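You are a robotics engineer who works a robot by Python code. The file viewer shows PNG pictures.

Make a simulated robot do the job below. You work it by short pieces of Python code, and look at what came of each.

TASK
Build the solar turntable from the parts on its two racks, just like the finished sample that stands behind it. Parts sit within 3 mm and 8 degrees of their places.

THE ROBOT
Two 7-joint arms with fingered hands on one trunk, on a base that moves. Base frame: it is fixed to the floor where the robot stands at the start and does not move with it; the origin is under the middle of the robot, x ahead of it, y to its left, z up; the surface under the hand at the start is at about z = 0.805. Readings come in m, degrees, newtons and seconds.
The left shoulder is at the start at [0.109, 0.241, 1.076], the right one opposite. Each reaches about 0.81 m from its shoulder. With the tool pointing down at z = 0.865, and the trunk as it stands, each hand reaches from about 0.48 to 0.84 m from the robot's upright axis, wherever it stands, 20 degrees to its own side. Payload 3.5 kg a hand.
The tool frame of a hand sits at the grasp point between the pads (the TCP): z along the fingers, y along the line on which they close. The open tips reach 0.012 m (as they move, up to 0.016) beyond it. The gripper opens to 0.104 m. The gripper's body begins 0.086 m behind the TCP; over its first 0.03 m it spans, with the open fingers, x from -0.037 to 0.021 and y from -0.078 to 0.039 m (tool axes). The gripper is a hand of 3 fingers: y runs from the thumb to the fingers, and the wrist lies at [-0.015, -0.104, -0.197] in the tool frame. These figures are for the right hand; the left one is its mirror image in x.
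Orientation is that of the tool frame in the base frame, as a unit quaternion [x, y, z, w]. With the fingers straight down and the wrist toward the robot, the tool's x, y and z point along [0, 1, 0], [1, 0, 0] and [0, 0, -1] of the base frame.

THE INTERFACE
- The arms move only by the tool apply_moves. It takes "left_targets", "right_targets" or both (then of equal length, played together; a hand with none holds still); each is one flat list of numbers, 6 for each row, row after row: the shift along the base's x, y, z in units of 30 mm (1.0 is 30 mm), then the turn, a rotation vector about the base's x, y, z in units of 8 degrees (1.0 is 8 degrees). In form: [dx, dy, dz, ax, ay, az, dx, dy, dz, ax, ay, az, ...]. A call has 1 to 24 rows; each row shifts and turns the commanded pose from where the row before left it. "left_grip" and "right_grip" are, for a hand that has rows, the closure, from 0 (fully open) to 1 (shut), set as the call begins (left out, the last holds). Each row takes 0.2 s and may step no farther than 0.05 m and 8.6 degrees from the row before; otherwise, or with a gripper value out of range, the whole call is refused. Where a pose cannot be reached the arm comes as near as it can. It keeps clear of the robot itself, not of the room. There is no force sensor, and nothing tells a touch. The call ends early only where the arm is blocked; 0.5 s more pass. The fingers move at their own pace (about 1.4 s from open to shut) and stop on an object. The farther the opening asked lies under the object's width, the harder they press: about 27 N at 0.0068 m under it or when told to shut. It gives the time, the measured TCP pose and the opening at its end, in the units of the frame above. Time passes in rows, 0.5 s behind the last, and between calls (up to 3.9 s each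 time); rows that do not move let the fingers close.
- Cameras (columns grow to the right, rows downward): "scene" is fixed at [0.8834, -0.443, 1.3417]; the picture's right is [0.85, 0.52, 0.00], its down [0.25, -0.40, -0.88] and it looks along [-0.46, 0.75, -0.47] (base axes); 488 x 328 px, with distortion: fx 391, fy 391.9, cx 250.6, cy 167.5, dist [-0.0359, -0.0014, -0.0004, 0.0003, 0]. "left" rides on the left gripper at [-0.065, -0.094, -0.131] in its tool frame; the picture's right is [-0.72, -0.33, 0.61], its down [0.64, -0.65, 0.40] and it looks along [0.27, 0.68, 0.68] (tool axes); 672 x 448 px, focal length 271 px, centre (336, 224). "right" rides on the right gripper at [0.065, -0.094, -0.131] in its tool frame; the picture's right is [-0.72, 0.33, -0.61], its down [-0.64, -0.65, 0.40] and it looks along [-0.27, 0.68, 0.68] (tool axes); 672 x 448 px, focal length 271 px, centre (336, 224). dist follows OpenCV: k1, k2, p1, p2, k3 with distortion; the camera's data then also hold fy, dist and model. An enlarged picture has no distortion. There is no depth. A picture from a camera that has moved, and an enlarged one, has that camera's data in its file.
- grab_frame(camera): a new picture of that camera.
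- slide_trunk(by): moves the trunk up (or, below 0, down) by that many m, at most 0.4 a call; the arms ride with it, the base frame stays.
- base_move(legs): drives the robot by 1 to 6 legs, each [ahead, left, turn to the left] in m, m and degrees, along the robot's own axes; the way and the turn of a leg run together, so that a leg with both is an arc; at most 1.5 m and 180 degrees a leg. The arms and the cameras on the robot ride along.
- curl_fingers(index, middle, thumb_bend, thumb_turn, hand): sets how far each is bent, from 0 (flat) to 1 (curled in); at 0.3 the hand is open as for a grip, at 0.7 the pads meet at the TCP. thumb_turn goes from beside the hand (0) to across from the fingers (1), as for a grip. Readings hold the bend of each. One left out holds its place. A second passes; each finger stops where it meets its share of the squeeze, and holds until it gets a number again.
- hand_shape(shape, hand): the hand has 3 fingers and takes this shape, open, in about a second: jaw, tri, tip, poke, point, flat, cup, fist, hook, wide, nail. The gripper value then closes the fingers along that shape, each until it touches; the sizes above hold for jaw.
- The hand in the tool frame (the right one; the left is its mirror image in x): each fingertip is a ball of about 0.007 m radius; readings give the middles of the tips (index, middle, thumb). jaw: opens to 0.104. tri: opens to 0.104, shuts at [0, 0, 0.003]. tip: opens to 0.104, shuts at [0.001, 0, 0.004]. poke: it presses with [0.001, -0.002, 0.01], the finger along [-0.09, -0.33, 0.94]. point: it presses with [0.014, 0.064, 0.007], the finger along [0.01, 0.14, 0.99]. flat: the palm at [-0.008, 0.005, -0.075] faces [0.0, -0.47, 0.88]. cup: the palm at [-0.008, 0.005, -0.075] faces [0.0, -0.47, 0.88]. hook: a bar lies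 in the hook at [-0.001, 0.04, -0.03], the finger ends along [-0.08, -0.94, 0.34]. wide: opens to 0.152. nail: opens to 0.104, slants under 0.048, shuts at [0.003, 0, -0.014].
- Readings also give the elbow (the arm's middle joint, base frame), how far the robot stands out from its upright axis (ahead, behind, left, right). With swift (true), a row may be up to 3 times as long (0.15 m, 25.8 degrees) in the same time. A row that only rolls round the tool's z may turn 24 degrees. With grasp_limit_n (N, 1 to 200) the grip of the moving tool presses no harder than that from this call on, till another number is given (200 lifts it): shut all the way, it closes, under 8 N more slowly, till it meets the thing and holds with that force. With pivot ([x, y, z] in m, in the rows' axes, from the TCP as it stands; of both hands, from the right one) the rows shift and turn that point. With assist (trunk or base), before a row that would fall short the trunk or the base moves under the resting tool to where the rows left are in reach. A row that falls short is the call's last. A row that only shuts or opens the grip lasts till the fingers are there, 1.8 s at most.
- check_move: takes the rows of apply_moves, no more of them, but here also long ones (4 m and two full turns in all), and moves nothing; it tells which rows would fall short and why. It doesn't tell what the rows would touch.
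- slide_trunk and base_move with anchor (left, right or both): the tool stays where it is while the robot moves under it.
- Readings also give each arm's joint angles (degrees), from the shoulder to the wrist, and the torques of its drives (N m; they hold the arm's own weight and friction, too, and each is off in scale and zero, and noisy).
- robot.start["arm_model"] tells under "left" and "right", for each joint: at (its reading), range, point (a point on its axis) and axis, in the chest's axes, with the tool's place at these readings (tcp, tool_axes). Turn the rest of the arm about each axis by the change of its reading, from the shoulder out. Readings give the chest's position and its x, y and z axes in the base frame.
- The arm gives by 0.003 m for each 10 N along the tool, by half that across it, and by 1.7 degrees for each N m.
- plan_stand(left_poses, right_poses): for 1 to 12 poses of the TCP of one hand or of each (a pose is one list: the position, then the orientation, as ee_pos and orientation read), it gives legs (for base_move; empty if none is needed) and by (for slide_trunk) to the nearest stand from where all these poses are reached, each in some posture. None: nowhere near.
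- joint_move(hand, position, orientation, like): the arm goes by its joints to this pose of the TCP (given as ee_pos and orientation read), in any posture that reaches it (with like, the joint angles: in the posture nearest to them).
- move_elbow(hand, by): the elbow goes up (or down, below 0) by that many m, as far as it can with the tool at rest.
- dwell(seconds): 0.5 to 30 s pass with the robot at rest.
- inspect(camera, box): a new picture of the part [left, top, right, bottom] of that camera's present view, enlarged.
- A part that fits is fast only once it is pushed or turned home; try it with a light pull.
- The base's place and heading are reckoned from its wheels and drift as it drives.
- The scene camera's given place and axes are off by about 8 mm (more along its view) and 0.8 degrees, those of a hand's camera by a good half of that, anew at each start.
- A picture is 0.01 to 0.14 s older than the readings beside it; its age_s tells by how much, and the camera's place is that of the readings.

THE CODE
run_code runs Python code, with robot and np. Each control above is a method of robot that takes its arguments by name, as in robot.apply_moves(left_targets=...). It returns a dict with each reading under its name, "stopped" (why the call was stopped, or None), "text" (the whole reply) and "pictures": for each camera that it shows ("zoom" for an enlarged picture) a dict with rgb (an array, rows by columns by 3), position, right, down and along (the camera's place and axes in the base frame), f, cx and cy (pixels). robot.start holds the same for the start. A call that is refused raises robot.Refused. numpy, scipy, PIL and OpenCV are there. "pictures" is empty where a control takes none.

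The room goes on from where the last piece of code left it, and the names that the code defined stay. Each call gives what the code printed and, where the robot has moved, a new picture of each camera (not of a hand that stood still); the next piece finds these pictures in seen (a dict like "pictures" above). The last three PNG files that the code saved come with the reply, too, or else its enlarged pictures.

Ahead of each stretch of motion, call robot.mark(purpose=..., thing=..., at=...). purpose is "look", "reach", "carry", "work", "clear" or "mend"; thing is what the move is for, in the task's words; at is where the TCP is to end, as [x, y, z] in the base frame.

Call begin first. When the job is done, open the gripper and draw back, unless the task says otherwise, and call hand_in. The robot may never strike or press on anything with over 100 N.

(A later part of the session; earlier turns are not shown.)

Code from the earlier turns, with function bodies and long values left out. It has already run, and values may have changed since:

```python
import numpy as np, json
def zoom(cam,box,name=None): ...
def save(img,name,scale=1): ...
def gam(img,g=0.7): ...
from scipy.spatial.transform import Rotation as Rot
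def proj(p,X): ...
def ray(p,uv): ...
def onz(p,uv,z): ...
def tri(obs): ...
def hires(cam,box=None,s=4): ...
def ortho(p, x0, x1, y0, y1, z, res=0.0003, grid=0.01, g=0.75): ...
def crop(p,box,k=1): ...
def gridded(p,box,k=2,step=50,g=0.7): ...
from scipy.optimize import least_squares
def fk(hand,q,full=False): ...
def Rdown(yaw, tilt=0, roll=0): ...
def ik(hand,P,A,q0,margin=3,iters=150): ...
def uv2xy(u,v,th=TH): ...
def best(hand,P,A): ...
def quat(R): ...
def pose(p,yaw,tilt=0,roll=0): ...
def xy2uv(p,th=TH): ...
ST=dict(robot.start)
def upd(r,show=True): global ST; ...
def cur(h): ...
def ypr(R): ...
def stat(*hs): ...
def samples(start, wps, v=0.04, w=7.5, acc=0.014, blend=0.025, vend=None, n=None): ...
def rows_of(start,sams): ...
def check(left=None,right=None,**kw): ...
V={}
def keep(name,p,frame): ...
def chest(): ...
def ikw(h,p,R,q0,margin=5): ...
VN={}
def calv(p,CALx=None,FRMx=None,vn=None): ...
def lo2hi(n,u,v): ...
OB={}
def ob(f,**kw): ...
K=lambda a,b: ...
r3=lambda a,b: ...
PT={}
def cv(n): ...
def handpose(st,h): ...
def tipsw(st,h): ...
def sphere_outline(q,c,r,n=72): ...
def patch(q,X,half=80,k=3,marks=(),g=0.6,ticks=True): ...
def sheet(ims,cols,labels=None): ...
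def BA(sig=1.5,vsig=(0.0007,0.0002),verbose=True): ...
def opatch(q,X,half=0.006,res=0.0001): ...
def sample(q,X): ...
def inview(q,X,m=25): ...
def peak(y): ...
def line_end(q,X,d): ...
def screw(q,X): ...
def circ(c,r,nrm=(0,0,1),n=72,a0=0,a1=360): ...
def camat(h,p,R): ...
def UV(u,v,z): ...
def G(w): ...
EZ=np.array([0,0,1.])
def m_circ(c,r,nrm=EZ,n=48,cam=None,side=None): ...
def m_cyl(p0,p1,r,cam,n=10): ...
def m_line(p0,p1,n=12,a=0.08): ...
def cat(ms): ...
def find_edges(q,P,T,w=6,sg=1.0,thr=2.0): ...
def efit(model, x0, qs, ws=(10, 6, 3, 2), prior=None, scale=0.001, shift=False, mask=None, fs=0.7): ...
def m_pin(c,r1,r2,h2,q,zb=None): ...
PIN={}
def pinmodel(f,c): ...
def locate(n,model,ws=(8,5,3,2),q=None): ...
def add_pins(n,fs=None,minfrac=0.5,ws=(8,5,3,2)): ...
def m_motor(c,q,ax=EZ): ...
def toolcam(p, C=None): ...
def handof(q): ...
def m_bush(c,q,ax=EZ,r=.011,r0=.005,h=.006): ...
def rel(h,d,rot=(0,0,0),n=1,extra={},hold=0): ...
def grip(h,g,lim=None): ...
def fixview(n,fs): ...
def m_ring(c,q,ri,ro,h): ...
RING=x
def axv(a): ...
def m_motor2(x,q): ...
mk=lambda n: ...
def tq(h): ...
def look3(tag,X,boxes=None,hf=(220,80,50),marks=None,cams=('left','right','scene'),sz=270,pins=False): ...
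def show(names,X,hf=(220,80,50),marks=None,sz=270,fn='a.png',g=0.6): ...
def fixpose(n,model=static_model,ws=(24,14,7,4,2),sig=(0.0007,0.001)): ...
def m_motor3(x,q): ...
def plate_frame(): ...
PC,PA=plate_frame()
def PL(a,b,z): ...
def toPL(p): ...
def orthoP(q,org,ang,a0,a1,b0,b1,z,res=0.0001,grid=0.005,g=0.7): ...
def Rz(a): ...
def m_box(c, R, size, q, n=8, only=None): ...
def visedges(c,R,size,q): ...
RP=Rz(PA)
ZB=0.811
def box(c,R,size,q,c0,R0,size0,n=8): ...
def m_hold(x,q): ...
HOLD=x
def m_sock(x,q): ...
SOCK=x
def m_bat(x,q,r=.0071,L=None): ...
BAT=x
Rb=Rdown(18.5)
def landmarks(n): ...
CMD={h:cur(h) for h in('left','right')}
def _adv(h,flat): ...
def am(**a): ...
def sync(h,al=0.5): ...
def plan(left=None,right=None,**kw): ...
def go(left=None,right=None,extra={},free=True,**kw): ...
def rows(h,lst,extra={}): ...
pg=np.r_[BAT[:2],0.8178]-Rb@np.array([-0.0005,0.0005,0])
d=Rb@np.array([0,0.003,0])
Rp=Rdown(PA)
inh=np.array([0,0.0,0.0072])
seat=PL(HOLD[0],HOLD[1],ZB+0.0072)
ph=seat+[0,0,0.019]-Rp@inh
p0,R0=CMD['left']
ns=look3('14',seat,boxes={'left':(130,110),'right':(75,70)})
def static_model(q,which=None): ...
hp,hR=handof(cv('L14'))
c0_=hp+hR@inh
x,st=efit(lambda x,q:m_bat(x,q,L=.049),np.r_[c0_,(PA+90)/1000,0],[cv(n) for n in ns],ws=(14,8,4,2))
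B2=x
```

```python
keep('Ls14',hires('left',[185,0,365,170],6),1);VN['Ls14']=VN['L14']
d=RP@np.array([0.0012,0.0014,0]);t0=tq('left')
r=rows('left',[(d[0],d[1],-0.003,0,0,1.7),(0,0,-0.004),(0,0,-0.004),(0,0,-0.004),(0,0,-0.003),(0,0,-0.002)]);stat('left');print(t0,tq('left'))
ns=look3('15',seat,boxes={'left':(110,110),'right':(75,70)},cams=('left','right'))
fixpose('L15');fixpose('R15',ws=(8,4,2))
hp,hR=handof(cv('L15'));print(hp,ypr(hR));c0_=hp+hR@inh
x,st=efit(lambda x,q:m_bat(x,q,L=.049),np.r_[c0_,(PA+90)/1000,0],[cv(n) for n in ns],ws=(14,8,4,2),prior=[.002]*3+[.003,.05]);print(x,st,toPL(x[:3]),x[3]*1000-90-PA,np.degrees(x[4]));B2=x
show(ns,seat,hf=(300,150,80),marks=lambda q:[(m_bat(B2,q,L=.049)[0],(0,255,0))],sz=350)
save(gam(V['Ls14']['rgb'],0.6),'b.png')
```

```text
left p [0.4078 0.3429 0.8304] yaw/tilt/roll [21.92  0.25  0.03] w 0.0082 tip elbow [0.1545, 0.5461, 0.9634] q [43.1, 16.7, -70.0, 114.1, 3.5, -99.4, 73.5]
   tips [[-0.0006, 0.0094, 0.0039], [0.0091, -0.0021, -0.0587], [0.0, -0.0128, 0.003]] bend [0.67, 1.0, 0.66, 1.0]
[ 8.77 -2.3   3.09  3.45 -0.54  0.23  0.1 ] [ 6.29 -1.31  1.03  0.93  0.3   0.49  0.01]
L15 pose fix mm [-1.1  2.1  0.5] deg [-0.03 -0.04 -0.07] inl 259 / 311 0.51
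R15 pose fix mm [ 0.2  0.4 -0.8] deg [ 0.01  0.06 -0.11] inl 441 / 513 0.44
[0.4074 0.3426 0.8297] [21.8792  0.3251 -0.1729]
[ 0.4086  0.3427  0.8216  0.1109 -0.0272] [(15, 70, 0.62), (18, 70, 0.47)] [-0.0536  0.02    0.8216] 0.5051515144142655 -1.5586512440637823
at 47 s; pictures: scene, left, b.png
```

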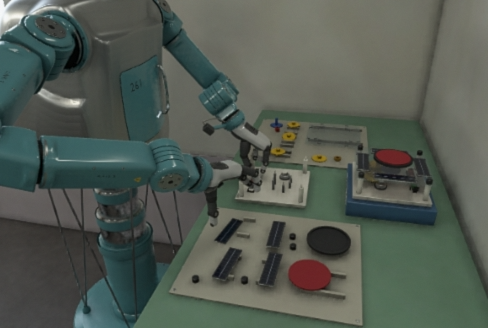

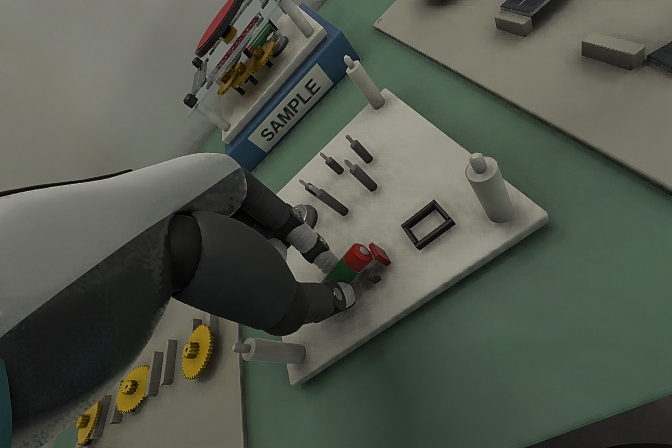

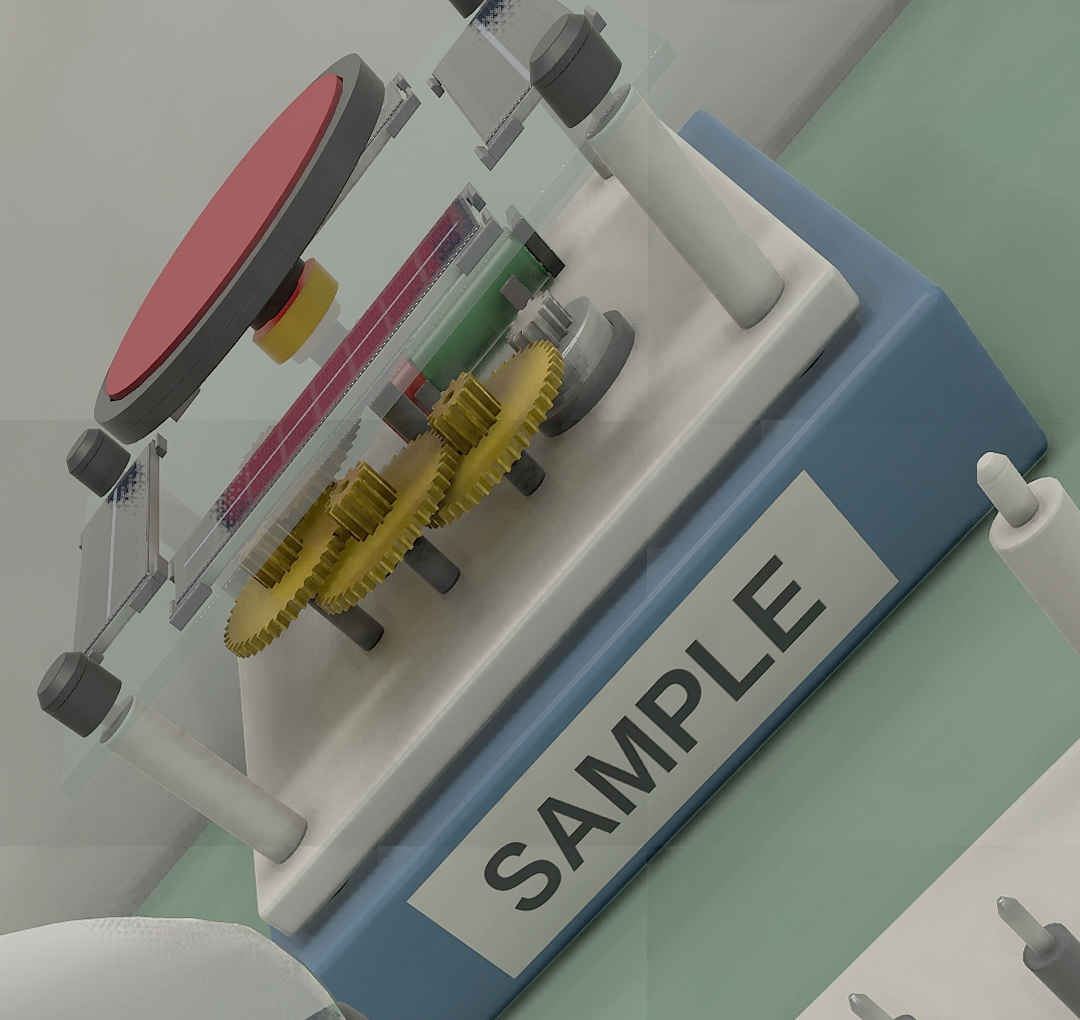

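View /workdir/runs/start0/a.png

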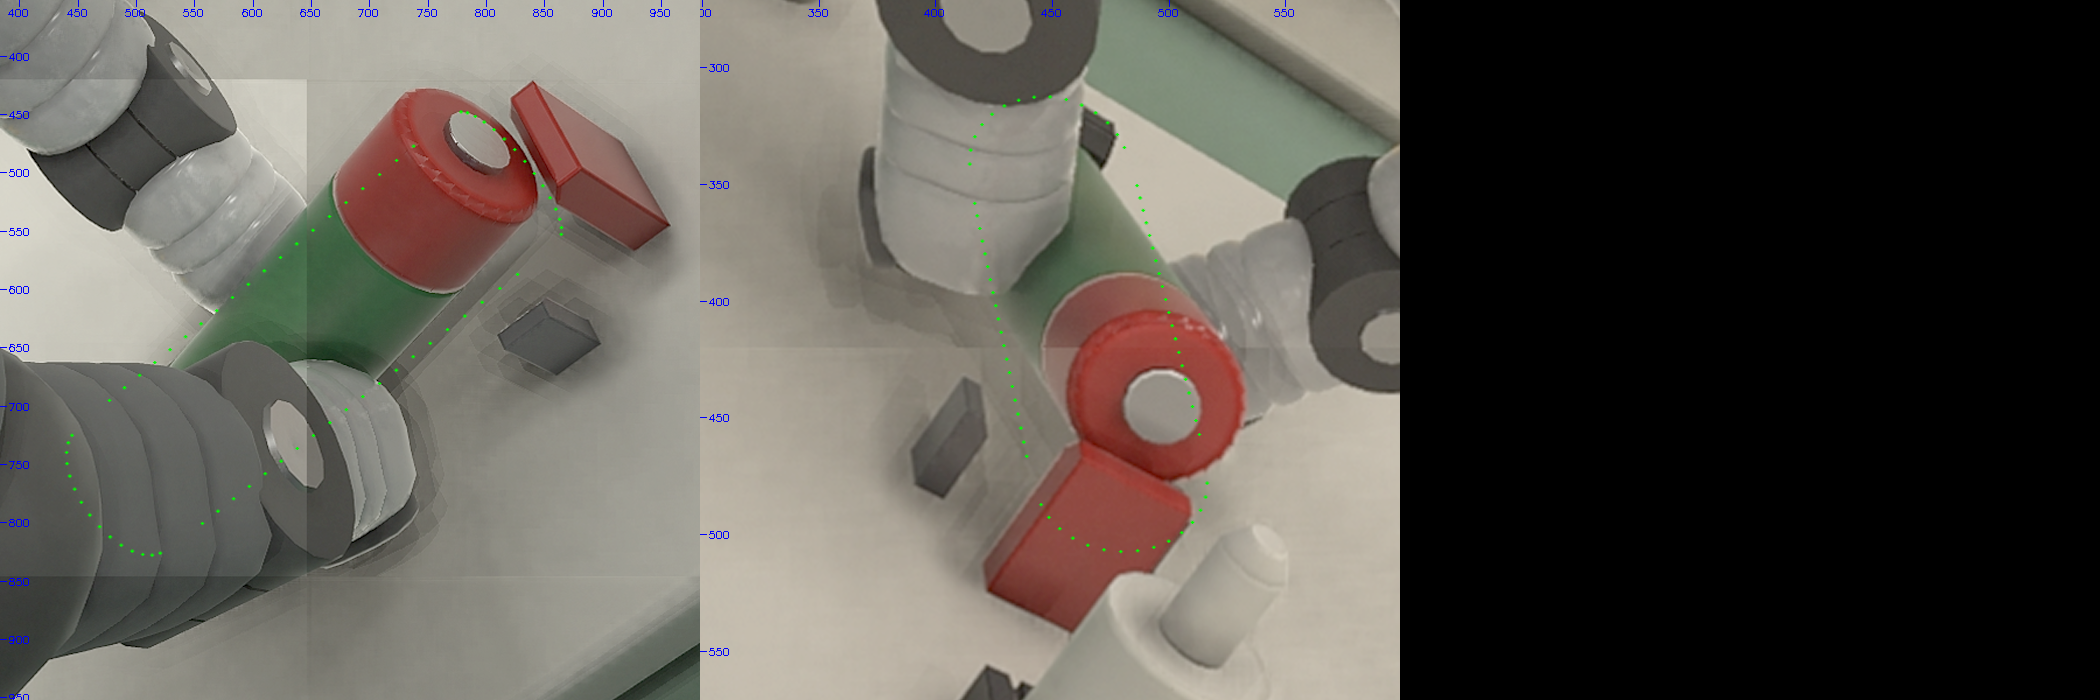

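```python
nub=tri([(cv('L15'),(796,473)),(cv('R15'),(497,445))]);print(nub,toPL(nub[0]))
def m_bat2(x,q):
    c=x[:3];ax=Rz(x[3]*1000)@np.array([np.cos(x[4]),0,np.sin(x[4])]);cam=q['position'];r=.0071
    return cat([m_cyl(c-ax*.024,c+ax*.015,r,cam,20),m_circ(c-ax*.0243,r-.0002,ax,40,cam,'far'),m_circ(c-ax*.0255,.0027,ax,20),m_circ(c-ax*.0148,r,ax,30,cam,'near')])
ax=Rz(PA+90)@np.array([np.cos(-.35),0,np.sin(-.35)])
x,st=efit(m_bat2,np.r_[nub[0]+ax*.0255,(PA+90)/1000,-.35],[cv(n) for n in ns],ws=(14,8,4,2),prior=[.002]*3+[.003,.2]);print(x,st,toPL(x[:3]),x[3]*1000-90-PA,np.degrees(x[4]));B2=x
print(toPL(hp),toPL(CMD['left'][0]),toPL(cur('left')[0]))
ns2=look3('15',seat,cams=('scene',))
show(ns+ns2,seat,hf=(300,150,80),marks=lambda q:[(m_bat2(B2,q)[0],(0,255,0)),(m_hold(HOLD,q)[0],(255,0,0))],sz=270)
```

```text
(array([0.4162, 0.3167, 0.8316]), array([0.0001, 0.0001])) [-0.0555 -0.007   0.8316]
[ 0.407   0.3393  0.8239  0.1129 -0.3235] [(47, 95, 0.63), (59, 95, 0.61)] [-0.0563  0.0174  0.8239] 2.52233676670906 -18.53526592107396
[-0.0548  0.0204  0.8297] [-0.0544  0.0197  0.8249] [-0.0543  0.0205  0.8304]
at 47 s; pictures: a.png
```

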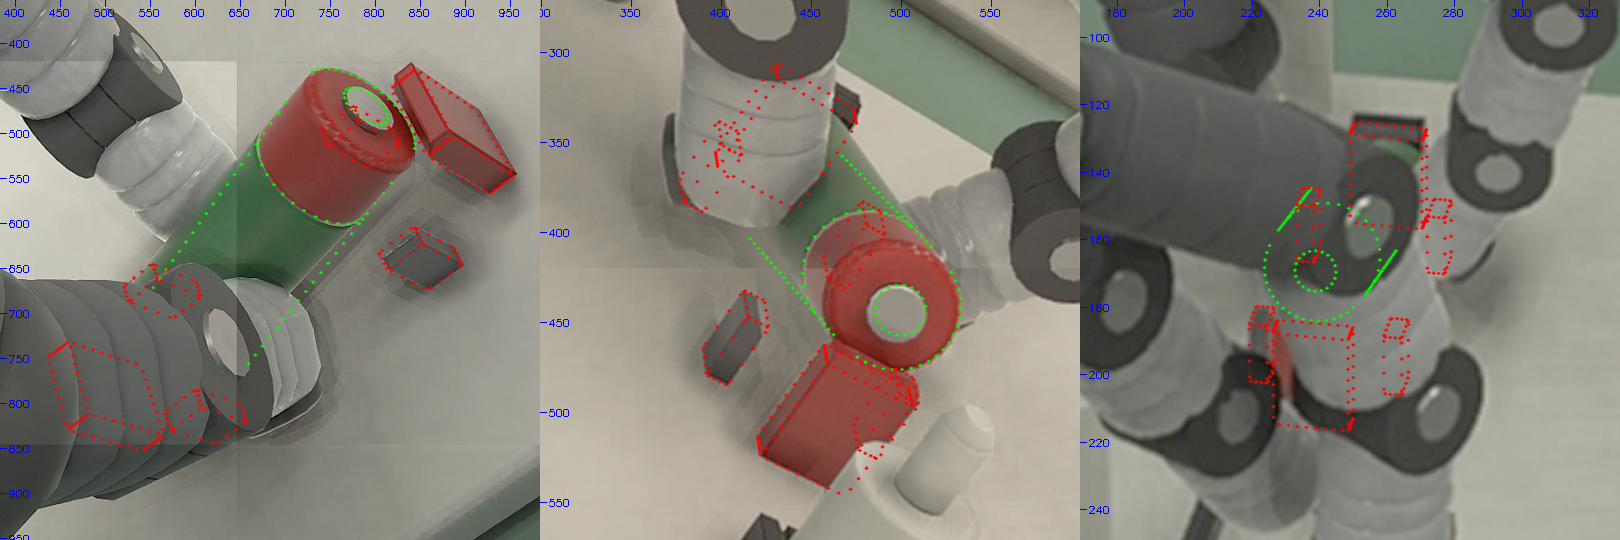

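```python
robot.mark(purpose='mend',thing='the battery (red end caught on its contact)',at=list(map(float,seat-Rp@inh)))
eb=RP[:,1]
r=rows('left',[0.0005*eb+EZ*0.0035,0.002*eb,(0,0,0),-EZ*0.002,-EZ*0.002-0.0005*eb,-EZ*0.001-0.0005*eb]);stat('left');print(tq('left'))
ns=look3('16',seat,boxes={'left':(110,110),'right':(75,70)},cams=('left','right'))
fixpose('L16');fixpose('R16',ws=(8,4,2))
hp,hR=handof(cv('L16'));print(toPL(hp),toPL(CMD['left'][0]))
show(ns,seat,hf=(300,150),marks=lambda q:[(m_bat2(np.r_[seat,(PA+90)/1000,0],q)[0],(0,255,0))],sz=270)
```

```text
left p [0.4076 0.3431 0.8303] yaw/tilt/roll [22.02  0.48 -0.09] w 0.0082 tip elbow [0.1569, 0.5489, 0.966] q [43.7, 17.0, -70.7, 114.3, 3.9, -99.3, 74.4]
   tips [[-0.0006, 0.0094, 0.0039], [0.0091, -0.0021, -0.0587], [0.0, -0.0128, 0.003]] bend [0.67, 1.0, 0.66, 1.0]
[ 4.8  -0.9   0.45  0.59  0.57  0.11 -0.01]
L16 pose fix mm [ 0.7 -0.5 -0.7] deg [ 0.   -0.1  -0.09] inl 272 / 320 0.48
R16 pose fix mm [-0.3  0.3 -0.6] deg [ 0.01  0.04 -0.12] inl 441 / 511 0.43
[-0.0548  0.0206  0.8295] [-0.0544  0.0212  0.8234]
at 48 s; pictures: scene, a.png
```

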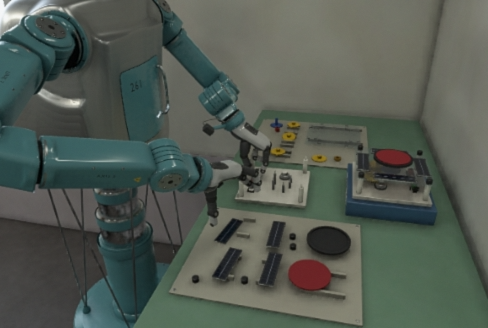

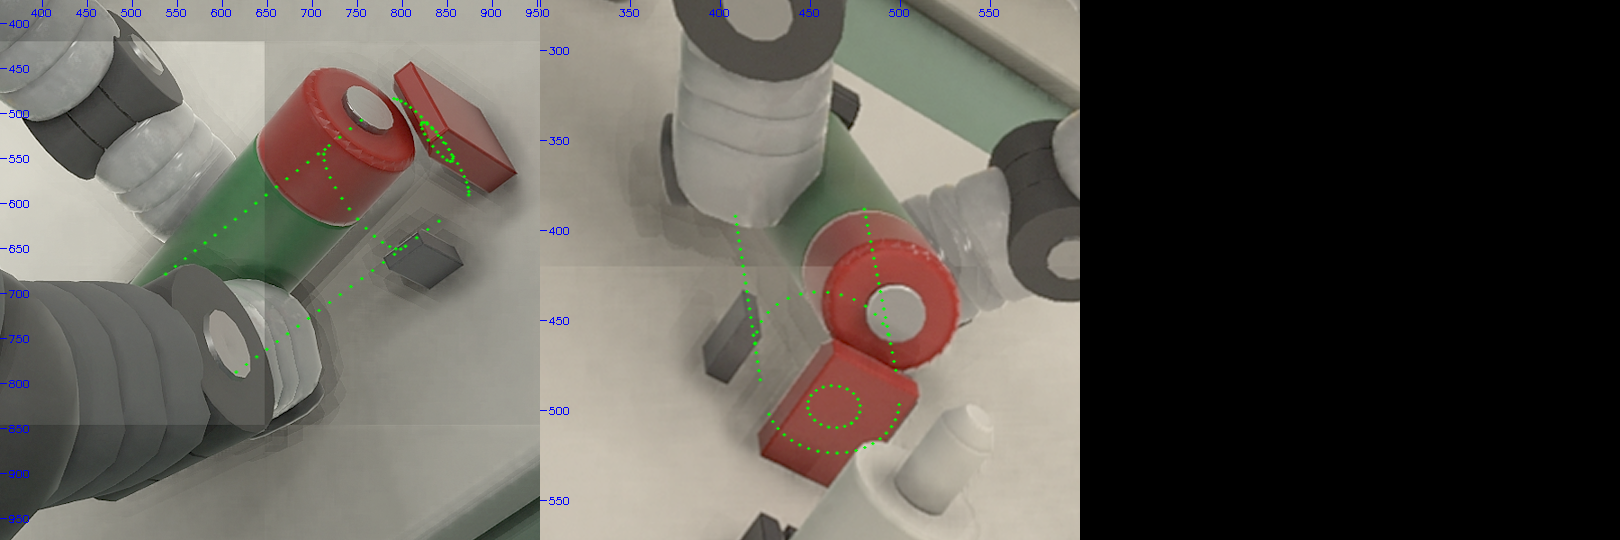

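```python
def m_bat3(x,q,dims=None):
    c=x[:3];ax=Rz(x[3]*1000)@np.array([np.cos(x[4]),0,np.sin(x[4])]);cam=q['position'];r,L,band,nb,nr=x[5:] if dims is None else dims
    ms=[m_cyl(c-ax*(L/2-.001),c+ax*(L/2-.001),r,cam,20),m_circ(c-ax*(L/2-.0002),r-.0002,ax,40,cam,'far'),m_circ(c-ax*(L/2+nb),nr,ax,20),m_circ(c-ax*(L/2-band),r,ax,30,cam,'near'),m_circ(c+ax*(L/2-.0002),r-.0002,ax,40,cam,'near')]
    return cat(ms)
x,st=efit(m_bat3,np.r_[BAT[:5],.0071,.0494,.0097,.001,.0028],[cv(n) for n in('L11','R11','S11','L0','R4')],ws=(6,4,3,2));print(x,st);DIM=x[5:]
for tag in('14','16'):
    x0=np.r_[0.407,0.3392,0.8381,0.1087,0] if tag=='14' else np.r_[0.407,0.3393,0.8239,0.111,-0.29]
    x,st=efit(lambda x,q:m_bat3(x,q,DIM),x0,[cv('L'+tag),cv('R'+tag)],ws=(8,6,4,2));ax=Rz(x[3]*1000)@np.array([np.cos(x[4]),0,np.sin(x[4])]);up=np.cross(RP[:,0],ax)
    print(tag,toPL(x[:3]),x[3]*1000-90-PA,np.degrees(x[4]),st,'red low edge',toPL(x[:3]-ax*DIM[1]/2-up*DIM[0]),'green top',toPL(x[:3]+ax*DIM[1]/2+up*DIM[0]),'green low',toPL(x[:3]+ax*DIM[1]/2-up*DIM[0]))
B2=x
def wire(sg,b_in,h,ch,t=.0036):
    pts=[(b_in,0),(b_in,h-ch),(b_in+sg*ch,h),(b_in+sg*t,h),(b_in+sg*t,0)];ms=[]
    for a in(-.0601,-.0501):
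        ms+=[m_line(PL(a,pts[i][0],ZB+pts[i][1]),PL(a,pts[i+1][0],ZB+pts[i+1][1]),6,0) for i in range(4)]
    ms+=[m_line(PL(-.0601,b,ZB+z),PL(-.0501,b,ZB+z),6,0) for b,z in pts]
    return cat(ms)[0]
ims=[]
for n,X,hf in(('L16',PL(-.055,-.009,.82),110),('L10b',PL(-.052,-.009,.82),130),('L10b',PL(-.052,.046,.82),150),('L0',PL(-.055,-.009,.82),45),('L0',PL(-.055,.046,.82),45),('L7',PL(-.055,.046,.82),45)):
    ims.append(patch(cv(n),X,hf,260/hf,[(wire(-1,-.0078,.0145,.0015),(0,255,0)),(wire(1,.0438,.0145,.0015),(0,255,0))]))
save(sheet(ims[:5],3),'a.png')
```

```text
[ 0.2964  0.5795  0.811   0.1086 -0.0023  0.0071  0.0494  0.01    0.0009  0.0031] [(56, 115, 0.57), (111, 115, 0.38), (97, 115, 0.4), (107, 115, 0.62), (109, 115, 0.41)]
14 [-0.0563  0.0175  0.8379] -1.881396812105919 -0.3104976401030308 [(45, 115, 0.57), (88, 115, 0.51)] red low edge [-0.0571 -0.0072  0.8309] green top [-0.0554  0.0423  0.8449] green low [-0.0554  0.0422  0.8307]
16 [-0.0557  0.0176  0.8238] 0.9642674700853462 -17.59163307027049 [(45, 115, 0.52), (63, 115, 0.54)] red low edge [-0.0553 -0.008   0.8244] green top [-0.0561  0.0433  0.8231] green low [-0.0561  0.039   0.8095]
at 48 s; pictures: a.png
```

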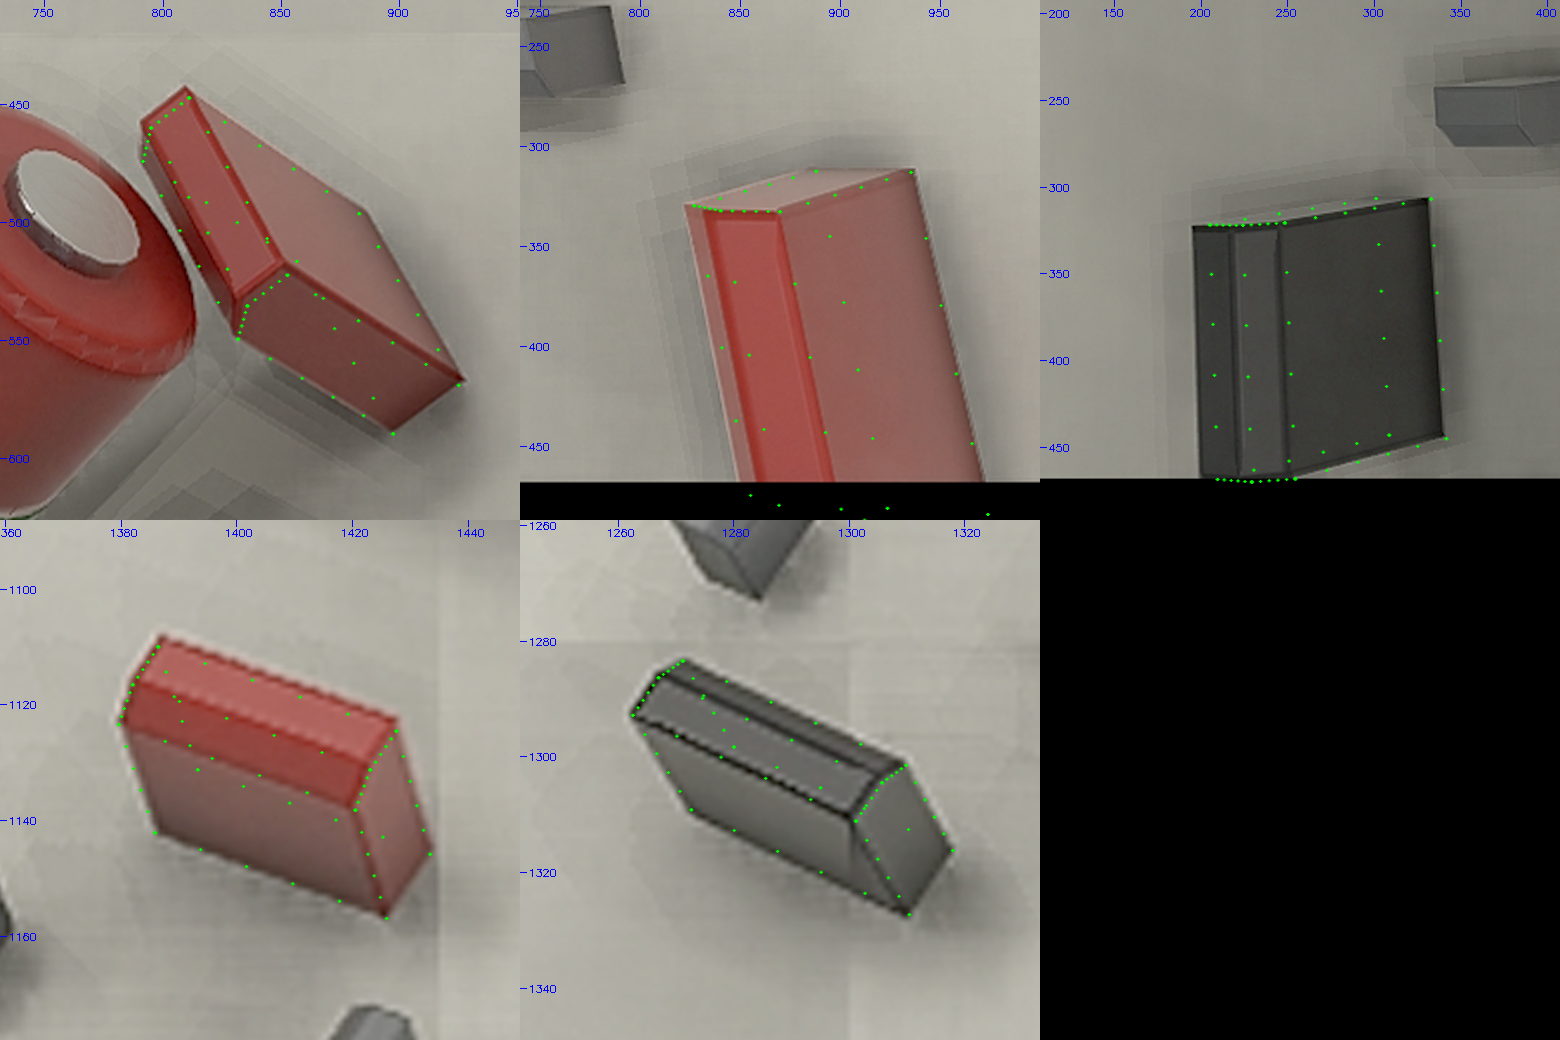

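```python
Rl=Rot.from_rotvec(RP[:,0]*np.radians(17)).as_matrix()@Rz(-0.8)@hR
off=hR.T@(B2[:3]-hp);print(off)
tgt=PL(-0.0551,0.0186,ZB+0.015+0.0072+0.003)-Rl@off
wp=[(CMD['left'][0]+[0,0,0.016],CMD['left'][1]),(tgt+[0,0,0.001],Rl)]
check(wp,acc=0.007)
r=go(wp,acc=0.007,vend=0.004,extra=dict(left_grip=1.0,grasp_limit_n=22));stat('left')
def batlook(tag,x0):
    global hp,hR,B2
    ns=look3(tag,seat,boxes={'left':(120,110),'right':(75,70)},cams=('left','right'))
    fixpose(ns[0]);fixpose(ns[1],ws=(8,4,2));hp,hR=handof(cv(ns[0]))
    x,st=efit(lambda x,q:m_bat3(x,q,DIM),np.r_[hp+hR@off,x0],[cv(n) for n in ns],ws=(16,10,6,4,2));B2=x
    print('hand',toPL(hp),'cmd',toPL(CMD['left'][0]),'bat',toPL(x[:3]),'yaw',x[3]*1000-90-PA,'pitch',np.degrees(x[4]),st)
    show(ns,seat+[0,0,.008],hf=(330,150),marks=lambda q:[(m_bat3(B2,q,DIM)[0],(0,255,0))],sz=270)
batlook('17',[(PA+90)/1000,0])
```

```text
[-0.003  -0.001   0.0057]
7 rows: every row is in reach
left fingertips at the last pose, as now bent (base frame): [[0.417, 0.345, 0.84], [0.409, 0.333, 0.903], [0.396, 0.338, 0.841]]
left 8 rows; err mm [ 1.4 -0.4  0.8] deg [ 0.18 -0.08 -0.11] w 0.0065 elbow uv [0.354 0.415 0.979] tq [10.29, -3.74, 3.78, 3.1]
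left p [0.4096 0.3418 0.8443] yaw/tilt/roll [21.05  0.86 17.04] w 0.0065 tip elbow [0.1999, 0.5078, 0.9791] q [50.1, 7.4, -76.2, 106.3, 2.1, -114.2, 67.0]
   tips [[-0.0035, 0.0032, 0.0013], [0.009, -0.0021, -0.0583], [-0.0034, -0.0058, 0.0015]] bend [0.72, 1.0, 0.68, 1.0]
L17 pose fix mm [ 3.2 -0.2 -2.7] deg [0.47 0.   0.88] inl 141 / 263 0.61
R17 pose fix mm [-12.1   3.2  -1.9] deg [ 0.17 -0.7  -1.7 ] inl 341 / 492 0.6
hand [-0.0536  0.0193  0.8426] cmd [-0.0537  0.0194  0.8438] bat [-0.0544  0.0195  0.8359] yaw 1.253527665481414 pitch 4.647038667410429 [(24, 115, 0.62), (33, 115, 0.54)]
at 51 s; pictures: scene, left, a.png
```

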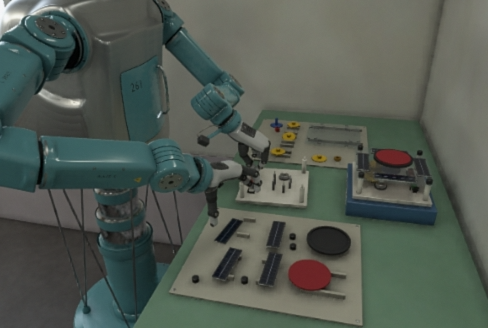

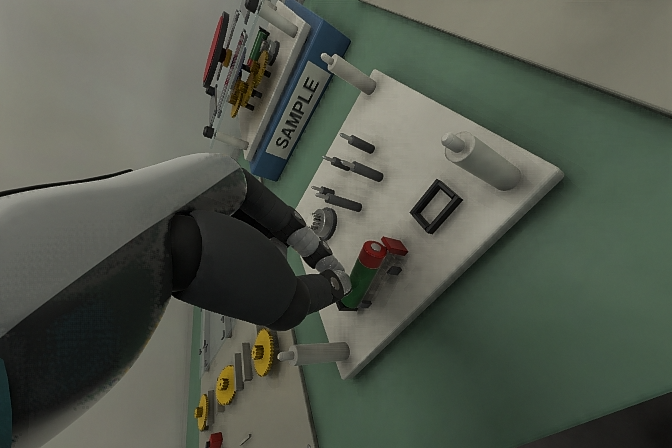

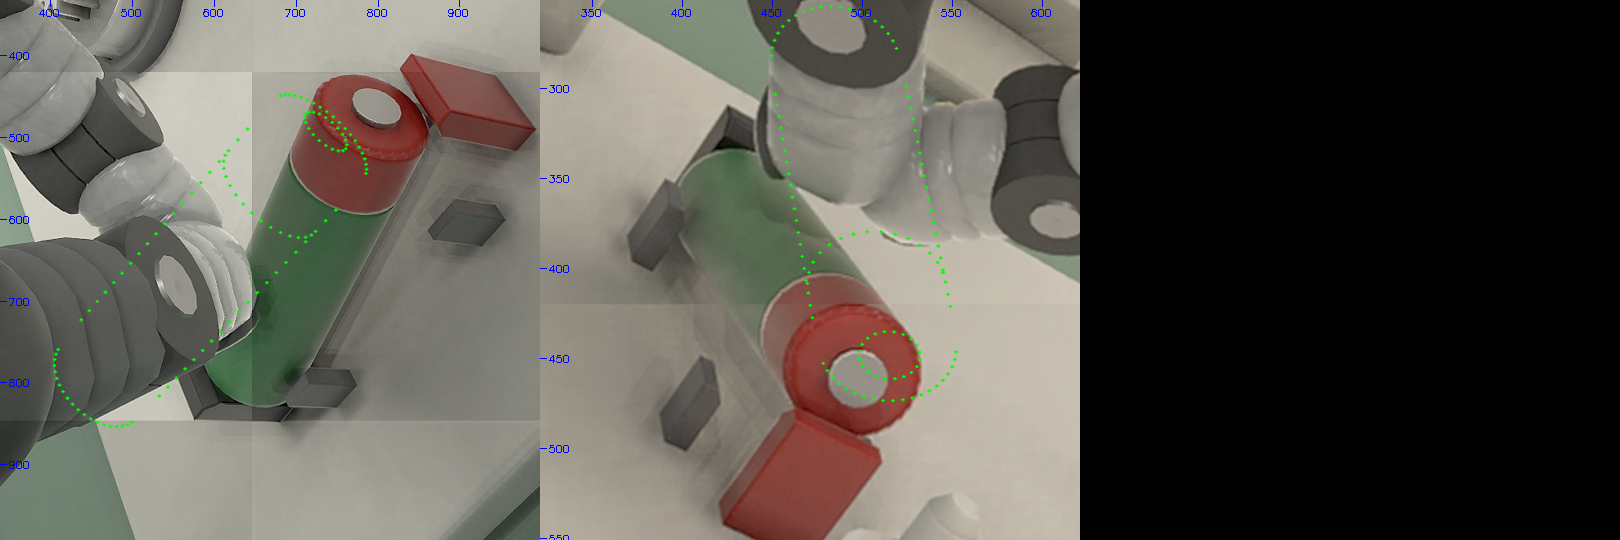

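```python
stat('right');print(V['R16']['position'],V['R17']['position'],ST['chest position'])
def fixpose(n,model=None,ws=(24,14,7,4,2),sig=(0.0007,0.001),search=30):
    model=model or static_model
    p=V[n];sg=np.array([sig[0]]*3+[sig[1]]*3);best_=None
    # coarse start: try small sideways offsets of the camera, keep the best
    A=np.stack([p['right'],p['down']],1);cands=[]
    for du in np.arange(-3,3.1,0.75)*1e-3:
        for dv in np.arange(-3,3.1,0.75)*1e-3:
            x=np.r_[0,0,0,A@[du,dv]];q=calv(p,vn=x);P,T=model(q);P,T=P[::2],T[::2];e,nn,wt=find_edges(q,P,T,4);r=((proj(q,P)-e)*nn).sum(1)
            cands.append(((wt*np.exp(-r**2/8)).sum(),x))
    cands.sort(key=lambda c:-c[0])
    for sc,x in cands[:3]:
        for w in (7,4,3,2):
            q=calv(p,vn=x);P,T=model(q);e,nn,wt=find_edges(q,P,T,w)
            f=lambda x:np.r_[((proj(calv(p,vn=x),P)-e)*nn).sum(1)*wt,x/sg]
            x=least_squares(f,x,loss='cauchy',f_scale=max(0.7,w/4),x_scale=1e-3).x
        r=f(x)[:-6];g=(wt>0.5)&(np.abs(r)<1.0)
        if best_ is None or g.sum()>best_[0]: best_=(g.sum(),x,(wt>0).sum(),np.sqrt((r[g]**2).mean()))
    VN[n]=best_[1];print(n,'pose fix mm',(best_[1][3:]*1000).round(1),'deg',np.degrees(best_[1][:3]).round(2),'inl',best_[0],'/',best_[2],round(best_[3],2))
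fixpose('L17');fixpose('R17')
x,st=efit(lambda x,q:m_bat3(x,q,DIM),np.r_[0.407,0.3393,0.8239,0.111,-0.29],[cv('L17'),cv('R17')],ws=(12,8,6,4,2));ax=Rz(x[3]*1000)@np.array([np.cos(x[4]),0,np.sin(x[4])]);up=np.cross(RP[:,0],ax);B2=x
print(toPL(x[:3]),x[3]*1000-90-PA,np.degrees(x[4]),st,'red low edge',toPL(x[:3]-ax*DIM[1]/2-up*DIM[0]),'green top',toPL(x[:3]+ax*DIM[1]/2+up*DIM[0]),'green low',toPL(x[:3]+ax*DIM[1]/2-up*DIM[0]))
show(['L17','R17'],seat+[0,0,.008],hf=(300,150),marks=lambda q:[(m_bat3(B2,q,DIM)[0],(0,255,0)),(m_hold(HOLD,q)[0],(255,0,0))],sz=270)
```

```text
right p [0.4914 0.1153 0.8857] yaw/tilt/roll [75.83 18.07  0.16] w 0.1036 jaw elbow [0.3339, -0.2674, 1.1417] q [57.4, 76.0, -77.7, 119.6, 95.3, -19.3, -32.0]
   tips [[0.0059, 0.0584, 0.0026], [-0.0111, 0.0589, 0.0038], [-0.0006, -0.0594, 0.0026]] bend [0.3, 0.3, 0.3, 0.97]
[0.395  0.0057 0.9841] [0.3952 0.0064 0.9829] [0.0647, 0.1953, 1.2017]
L17 pose fix mm [-2.5  2.7  1. ] deg [-0.01 -0.08 -0.22] inl 141 / 260 0.56
R17 pose fix mm [-5.   2.2 -1. ] deg [ 0.27  0.18 -0.86] inl 214 / 422 0.53
[-0.057   0.016   0.8251] 2.244286311447013 -15.261038338443065 [(82, 115, 0.52), (74, 115, 0.64)] red low edge [-0.056  -0.0097  0.8247] green top [-0.0579  0.0417  0.8255] green low [-0.0579  0.0379  0.8117]
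at 51 s; pictures: a.png
```

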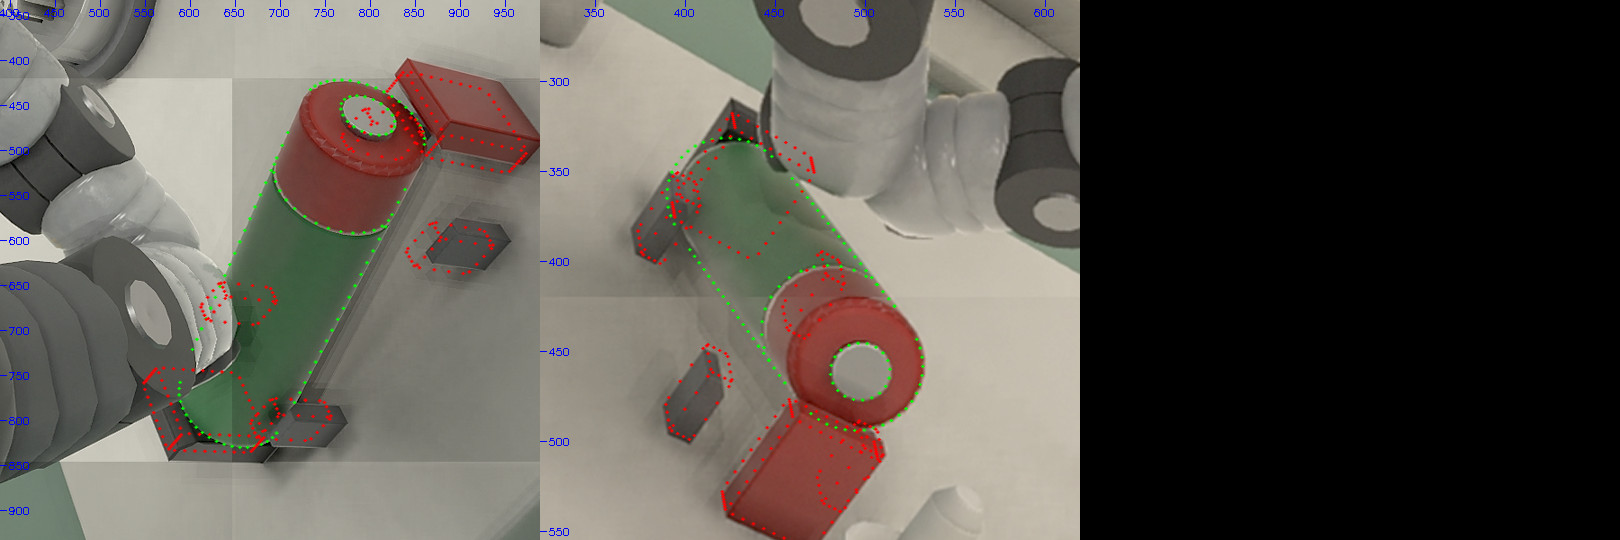

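```python
keep('S17',hires('scene',[228,145,320,212],6),1);keep('R17w',hires('right',[150,0,390,260],6),1)
LOC={f:toPL(PT[f]) for f in PIN};LOC['ring']=toPL(RING[:3]);PC0,PA0=PC.copy(),PA
for f,(a,b) in dict(P1=(-1,1),P2=(1,1),P3=(1,-1),P4=(-1,-1)).items(): LOC[f]=np.array([a*.0741,b*.0741,0.852])
print(LOC)
PT_BA={f:PT[f].copy() for f in PIN}
def setplate(cx,cy,ang):
    global PC,PA,RP,seat,Rp
    PC=np.array([cx,cy,PC0[2]]);PA=ang;RP=Rz(PA);Rp=Rdown(PA);seat=PL(HOLD[0],HOLD[1],ZB+0.0072)
def W_(f): return PL(*LOC[f])
ACTIVE=list(PIN)
def static_model(q):
    cam=q['position'];ms=[pinmodel(f,W_(f))(None,q) for f in ACTIVE if inview(q,W_(f),-80)]
    if inview(q,W_('ring'),-60): ms.append(m_circ(W_('ring')-EZ*.004,.015,n=36,cam=cam,side='near'))
    ms+=[m_sock(SOCK,q)]
    return cat(ms)
def fit_plate(names,ws=(12,8,5,3,2)):
    vis={}
    def md(x,q):
        setplate(x[0],x[1],x[2]*1000);cam=q['position']
        return cat([pinmodel(f,W_(f))(None,q) for f in ACTIVE]+[m_circ(W_('ring')-EZ*.004,.015,n=36,cam=cam,side='near')])
    x,st=efit(md,[PC[0],PC[1],PA/1000],[cv(n) for n in names],ws=ws,scale=[1e-3,1e-3,1e-3]);setplate(x[0],x[1],x[2]*1000)
    print('plate',PC[:2],round(PA,2),'moved mm',((PC-PC0)[:2]*1000).round(1),'deg',round(PA-PA0,2),st)
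fit_plate(['S17'])
fixpose('R17w');fixpose('L17')
save(sheet([patch(cv('S17'),PC-[0,0,.02],270,1.5,[(static_model(cv('S17'))[0],(255,0,0))]),patch(cv('R17w'),PC-[0,0,.02],500,.81,[(static_model(cv('R17w'))[0],(255,0,0))])],2),'a.png')
```

```text
{'G1': array([0.0411, 0.0149, 0.8229]), 'G2': array([ 0.041 , -0.0136,  0.8274]), 'G3': array([ 0.0268, -0.0383,  0.832 ]), 'G4': array([-0.0001, -0.0287,  0.8365]), 'G5': array([-0.    , -0.0001,  0.8409]), 'P1': array([-0.0741,  0.0741,  0.852 ]), 'P2': array([0.0741, 0.0741, 0.852 ]), 'P3': array([ 0.0741, -0.0741,  0.852 ]), 'P4': array([-0.0741, -0.0741,  0.852 ]), 'ring': array([0.0228, 0.0369, 0.815 ])}
plate [0.4664 0.3401] 22.45 moved mm [ 0.6 -2.5] deg 2.04 [(488, 612, 0.45)]
R17w pose fix mm [ 1.3 -0.5  0.3] deg [0.   0.04 0.11] inl 530 / 626 0.38
L17 pose fix mm [-0.   1.6 -0.4] deg [-0.03 -0.19  0.03] inl 282 / 350 0.41
at 51 s; pictures: a.png
```

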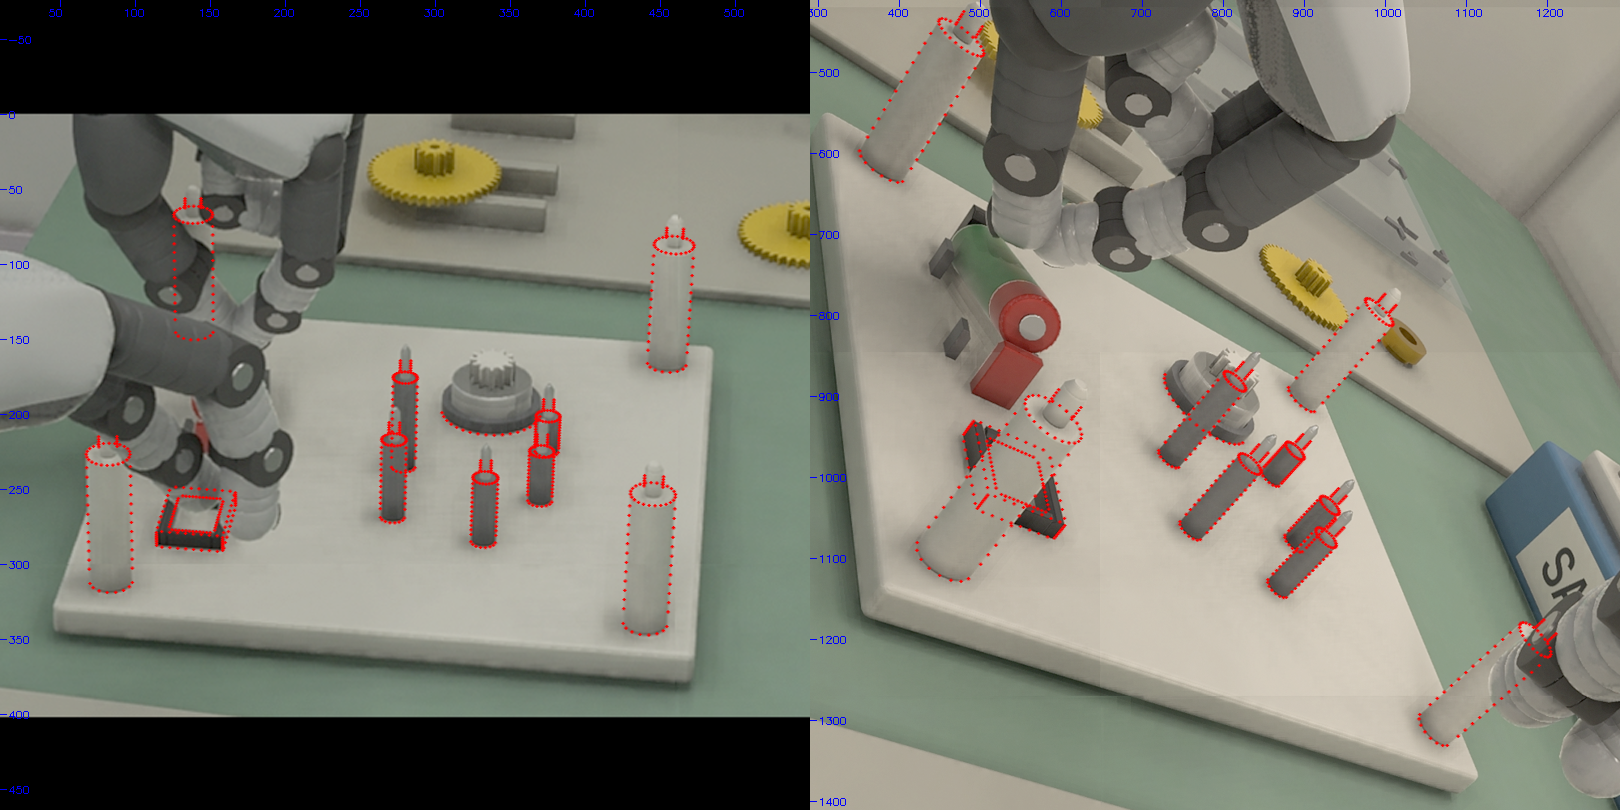

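```python
VN['R17']=VN['R17w']
x,st=efit(lambda x,q:m_bat3(x,q,DIM),np.r_[PL(-.055,.0176,.8245),(PA+90)/1000,-0.28],[cv('L17'),cv('R17')],ws=(12,8,6,4,2));ax=Rz(x[3]*1000)@np.array([np.cos(x[4]),0,np.sin(x[4])]);up=np.cross(RP[:,0],ax);B2=x
print(toPL(x[:3]),x[3]*1000-90-PA,np.degrees(x[4]),st,'red low edge',toPL(x[:3]-ax*DIM[1]/2-up*DIM[0]),'green top',toPL(x[:3]+ax*DIM[1]/2+up*DIM[0]),'green low',toPL(x[:3]+ax*DIM[1]/2-up*DIM[0]))
mk=lambda q:[(m_bat3(B2,q,DIM)[0],(0,255,0)),(wire(-1,-.0078,.015,.0015),(255,0,0)),(wire(1,.0438,.015,.0015),(255,0,0))]
save(sheet([patch(cv('L17'),PL(-.055,-.006,.824),110,2.4,mk(cv('L17'))),patch(cv('L17'),PL(-.055,.042,.82),110,2.4,mk(cv('L17'))),patch(cv('R17'),PL(-.055,.02,.82),130,2,mk(cv('R17')))],3),'a.png')
```

```text
[-0.0551  0.0182  0.8244] -0.16404270322756176 -15.644429901895672 [(83, 115, 0.65), (82, 115, 0.48)] red low edge [-0.0552 -0.0075  0.8242] green top [-0.0551  0.044   0.8247] green low [-0.0551  0.0401  0.8109]
at 51 s; pictures: a.png
```

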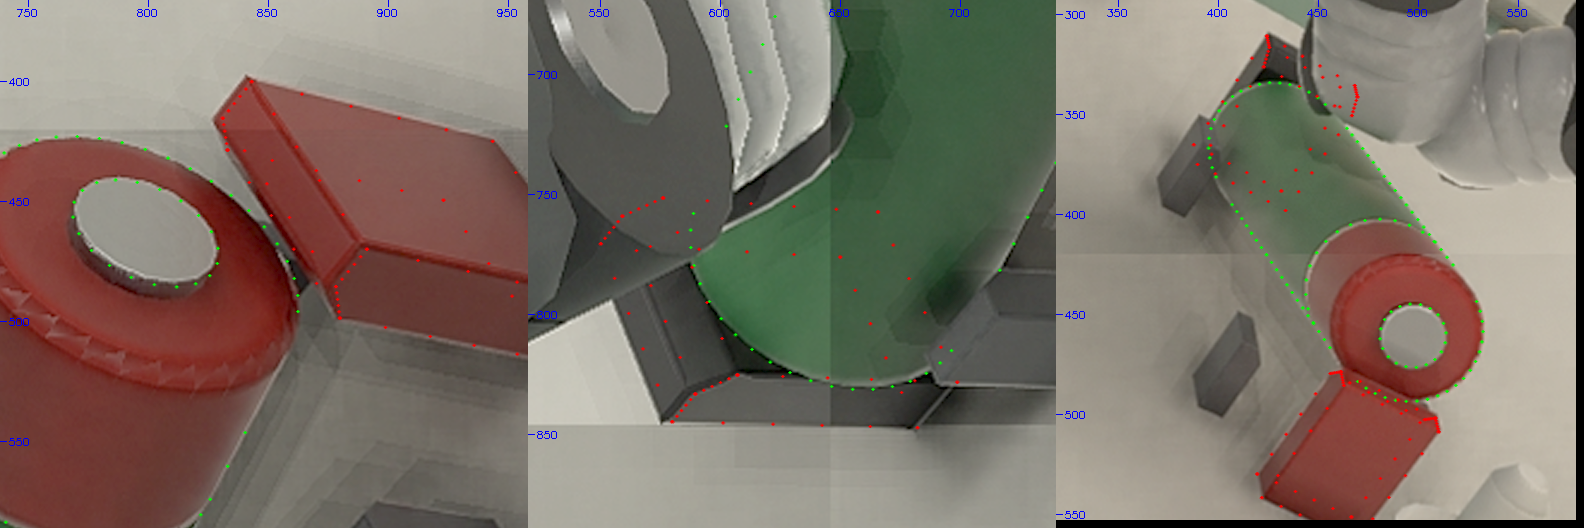

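```python
toff=np.array([-0.002,-0.0012,0.0]);Rq=Rdown(PA)
pp=PL(-0.0551,0.001,0.849)-Rq@toff
robot.mark(purpose='mend',thing='the battery (press its red end down)',at=list(map(float,pp-[0,0,0.016])))
r=go([(CMD['left'][0]+[0,0,0.006],CMD['left'][1]),(pp,Rq)],acc=0.008,vend=0.005);t0=tq('left')
r=rows('left',[(0,0,-0.003)]*2+[(0,0,-0.002)]*3+[(0,0,-0.001)]);stat('left');print(t0,tq('left'),CMD['left'][0])
ns=look3('18',seat,boxes={'left':(110,110),'right':(75,70)},cams=('left','right'))
fixpose(ns[0]);fixpose(ns[1])
show(ns,seat+[0,0,.008],hf=(300,150),marks=lambda q:[(m_bat3(np.r_[seat,(PA+90)/1000,0],q,DIM)[0],(0,255,0))],sz=270)
```

```text
left 7 rows; err mm [-0.2  0.7 -0.6] deg [ 0.03  0.25 -0.12] w 0.0 elbow uv [0.334 0.439 0.969] tq [9.48, -2.72, 3.24, 3.79]
left p [0.4164 0.3221 0.8432] yaw/tilt/roll [22.59  0.25  0.03] w 0.0 tip elbow [0.1717, 0.5268, 0.9636] q [44.7, 12.2, -70.0, 112.1, 3.6, -102.5, 73.8]
   tips [[-0.0025, 0.0037, 0.0047], [0.0079, -0.0047, -0.052], [0.0023, -0.0054, 0.0027]] bend [0.7, 0.96, 0.7, 1.0]
[ 9.48 -2.72  3.24  3.79 -0.52  0.05  0.07] [ 3.55 -0.44 -0.38 -0.06  1.15 -0.08 -0.04] [0.4153 0.3226 0.8358]
L18 pose fix mm [-0.3  0.2  0.2] deg [-0.05 -0.05  0.05] inl 343 / 425 0.45
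R18 pose fix mm [1.8 0.5 1.2] deg [-0.02  0.03  0.1 ] inl 454 / 542 0.38
at 54 s; pictures: scene, left, a.png
```

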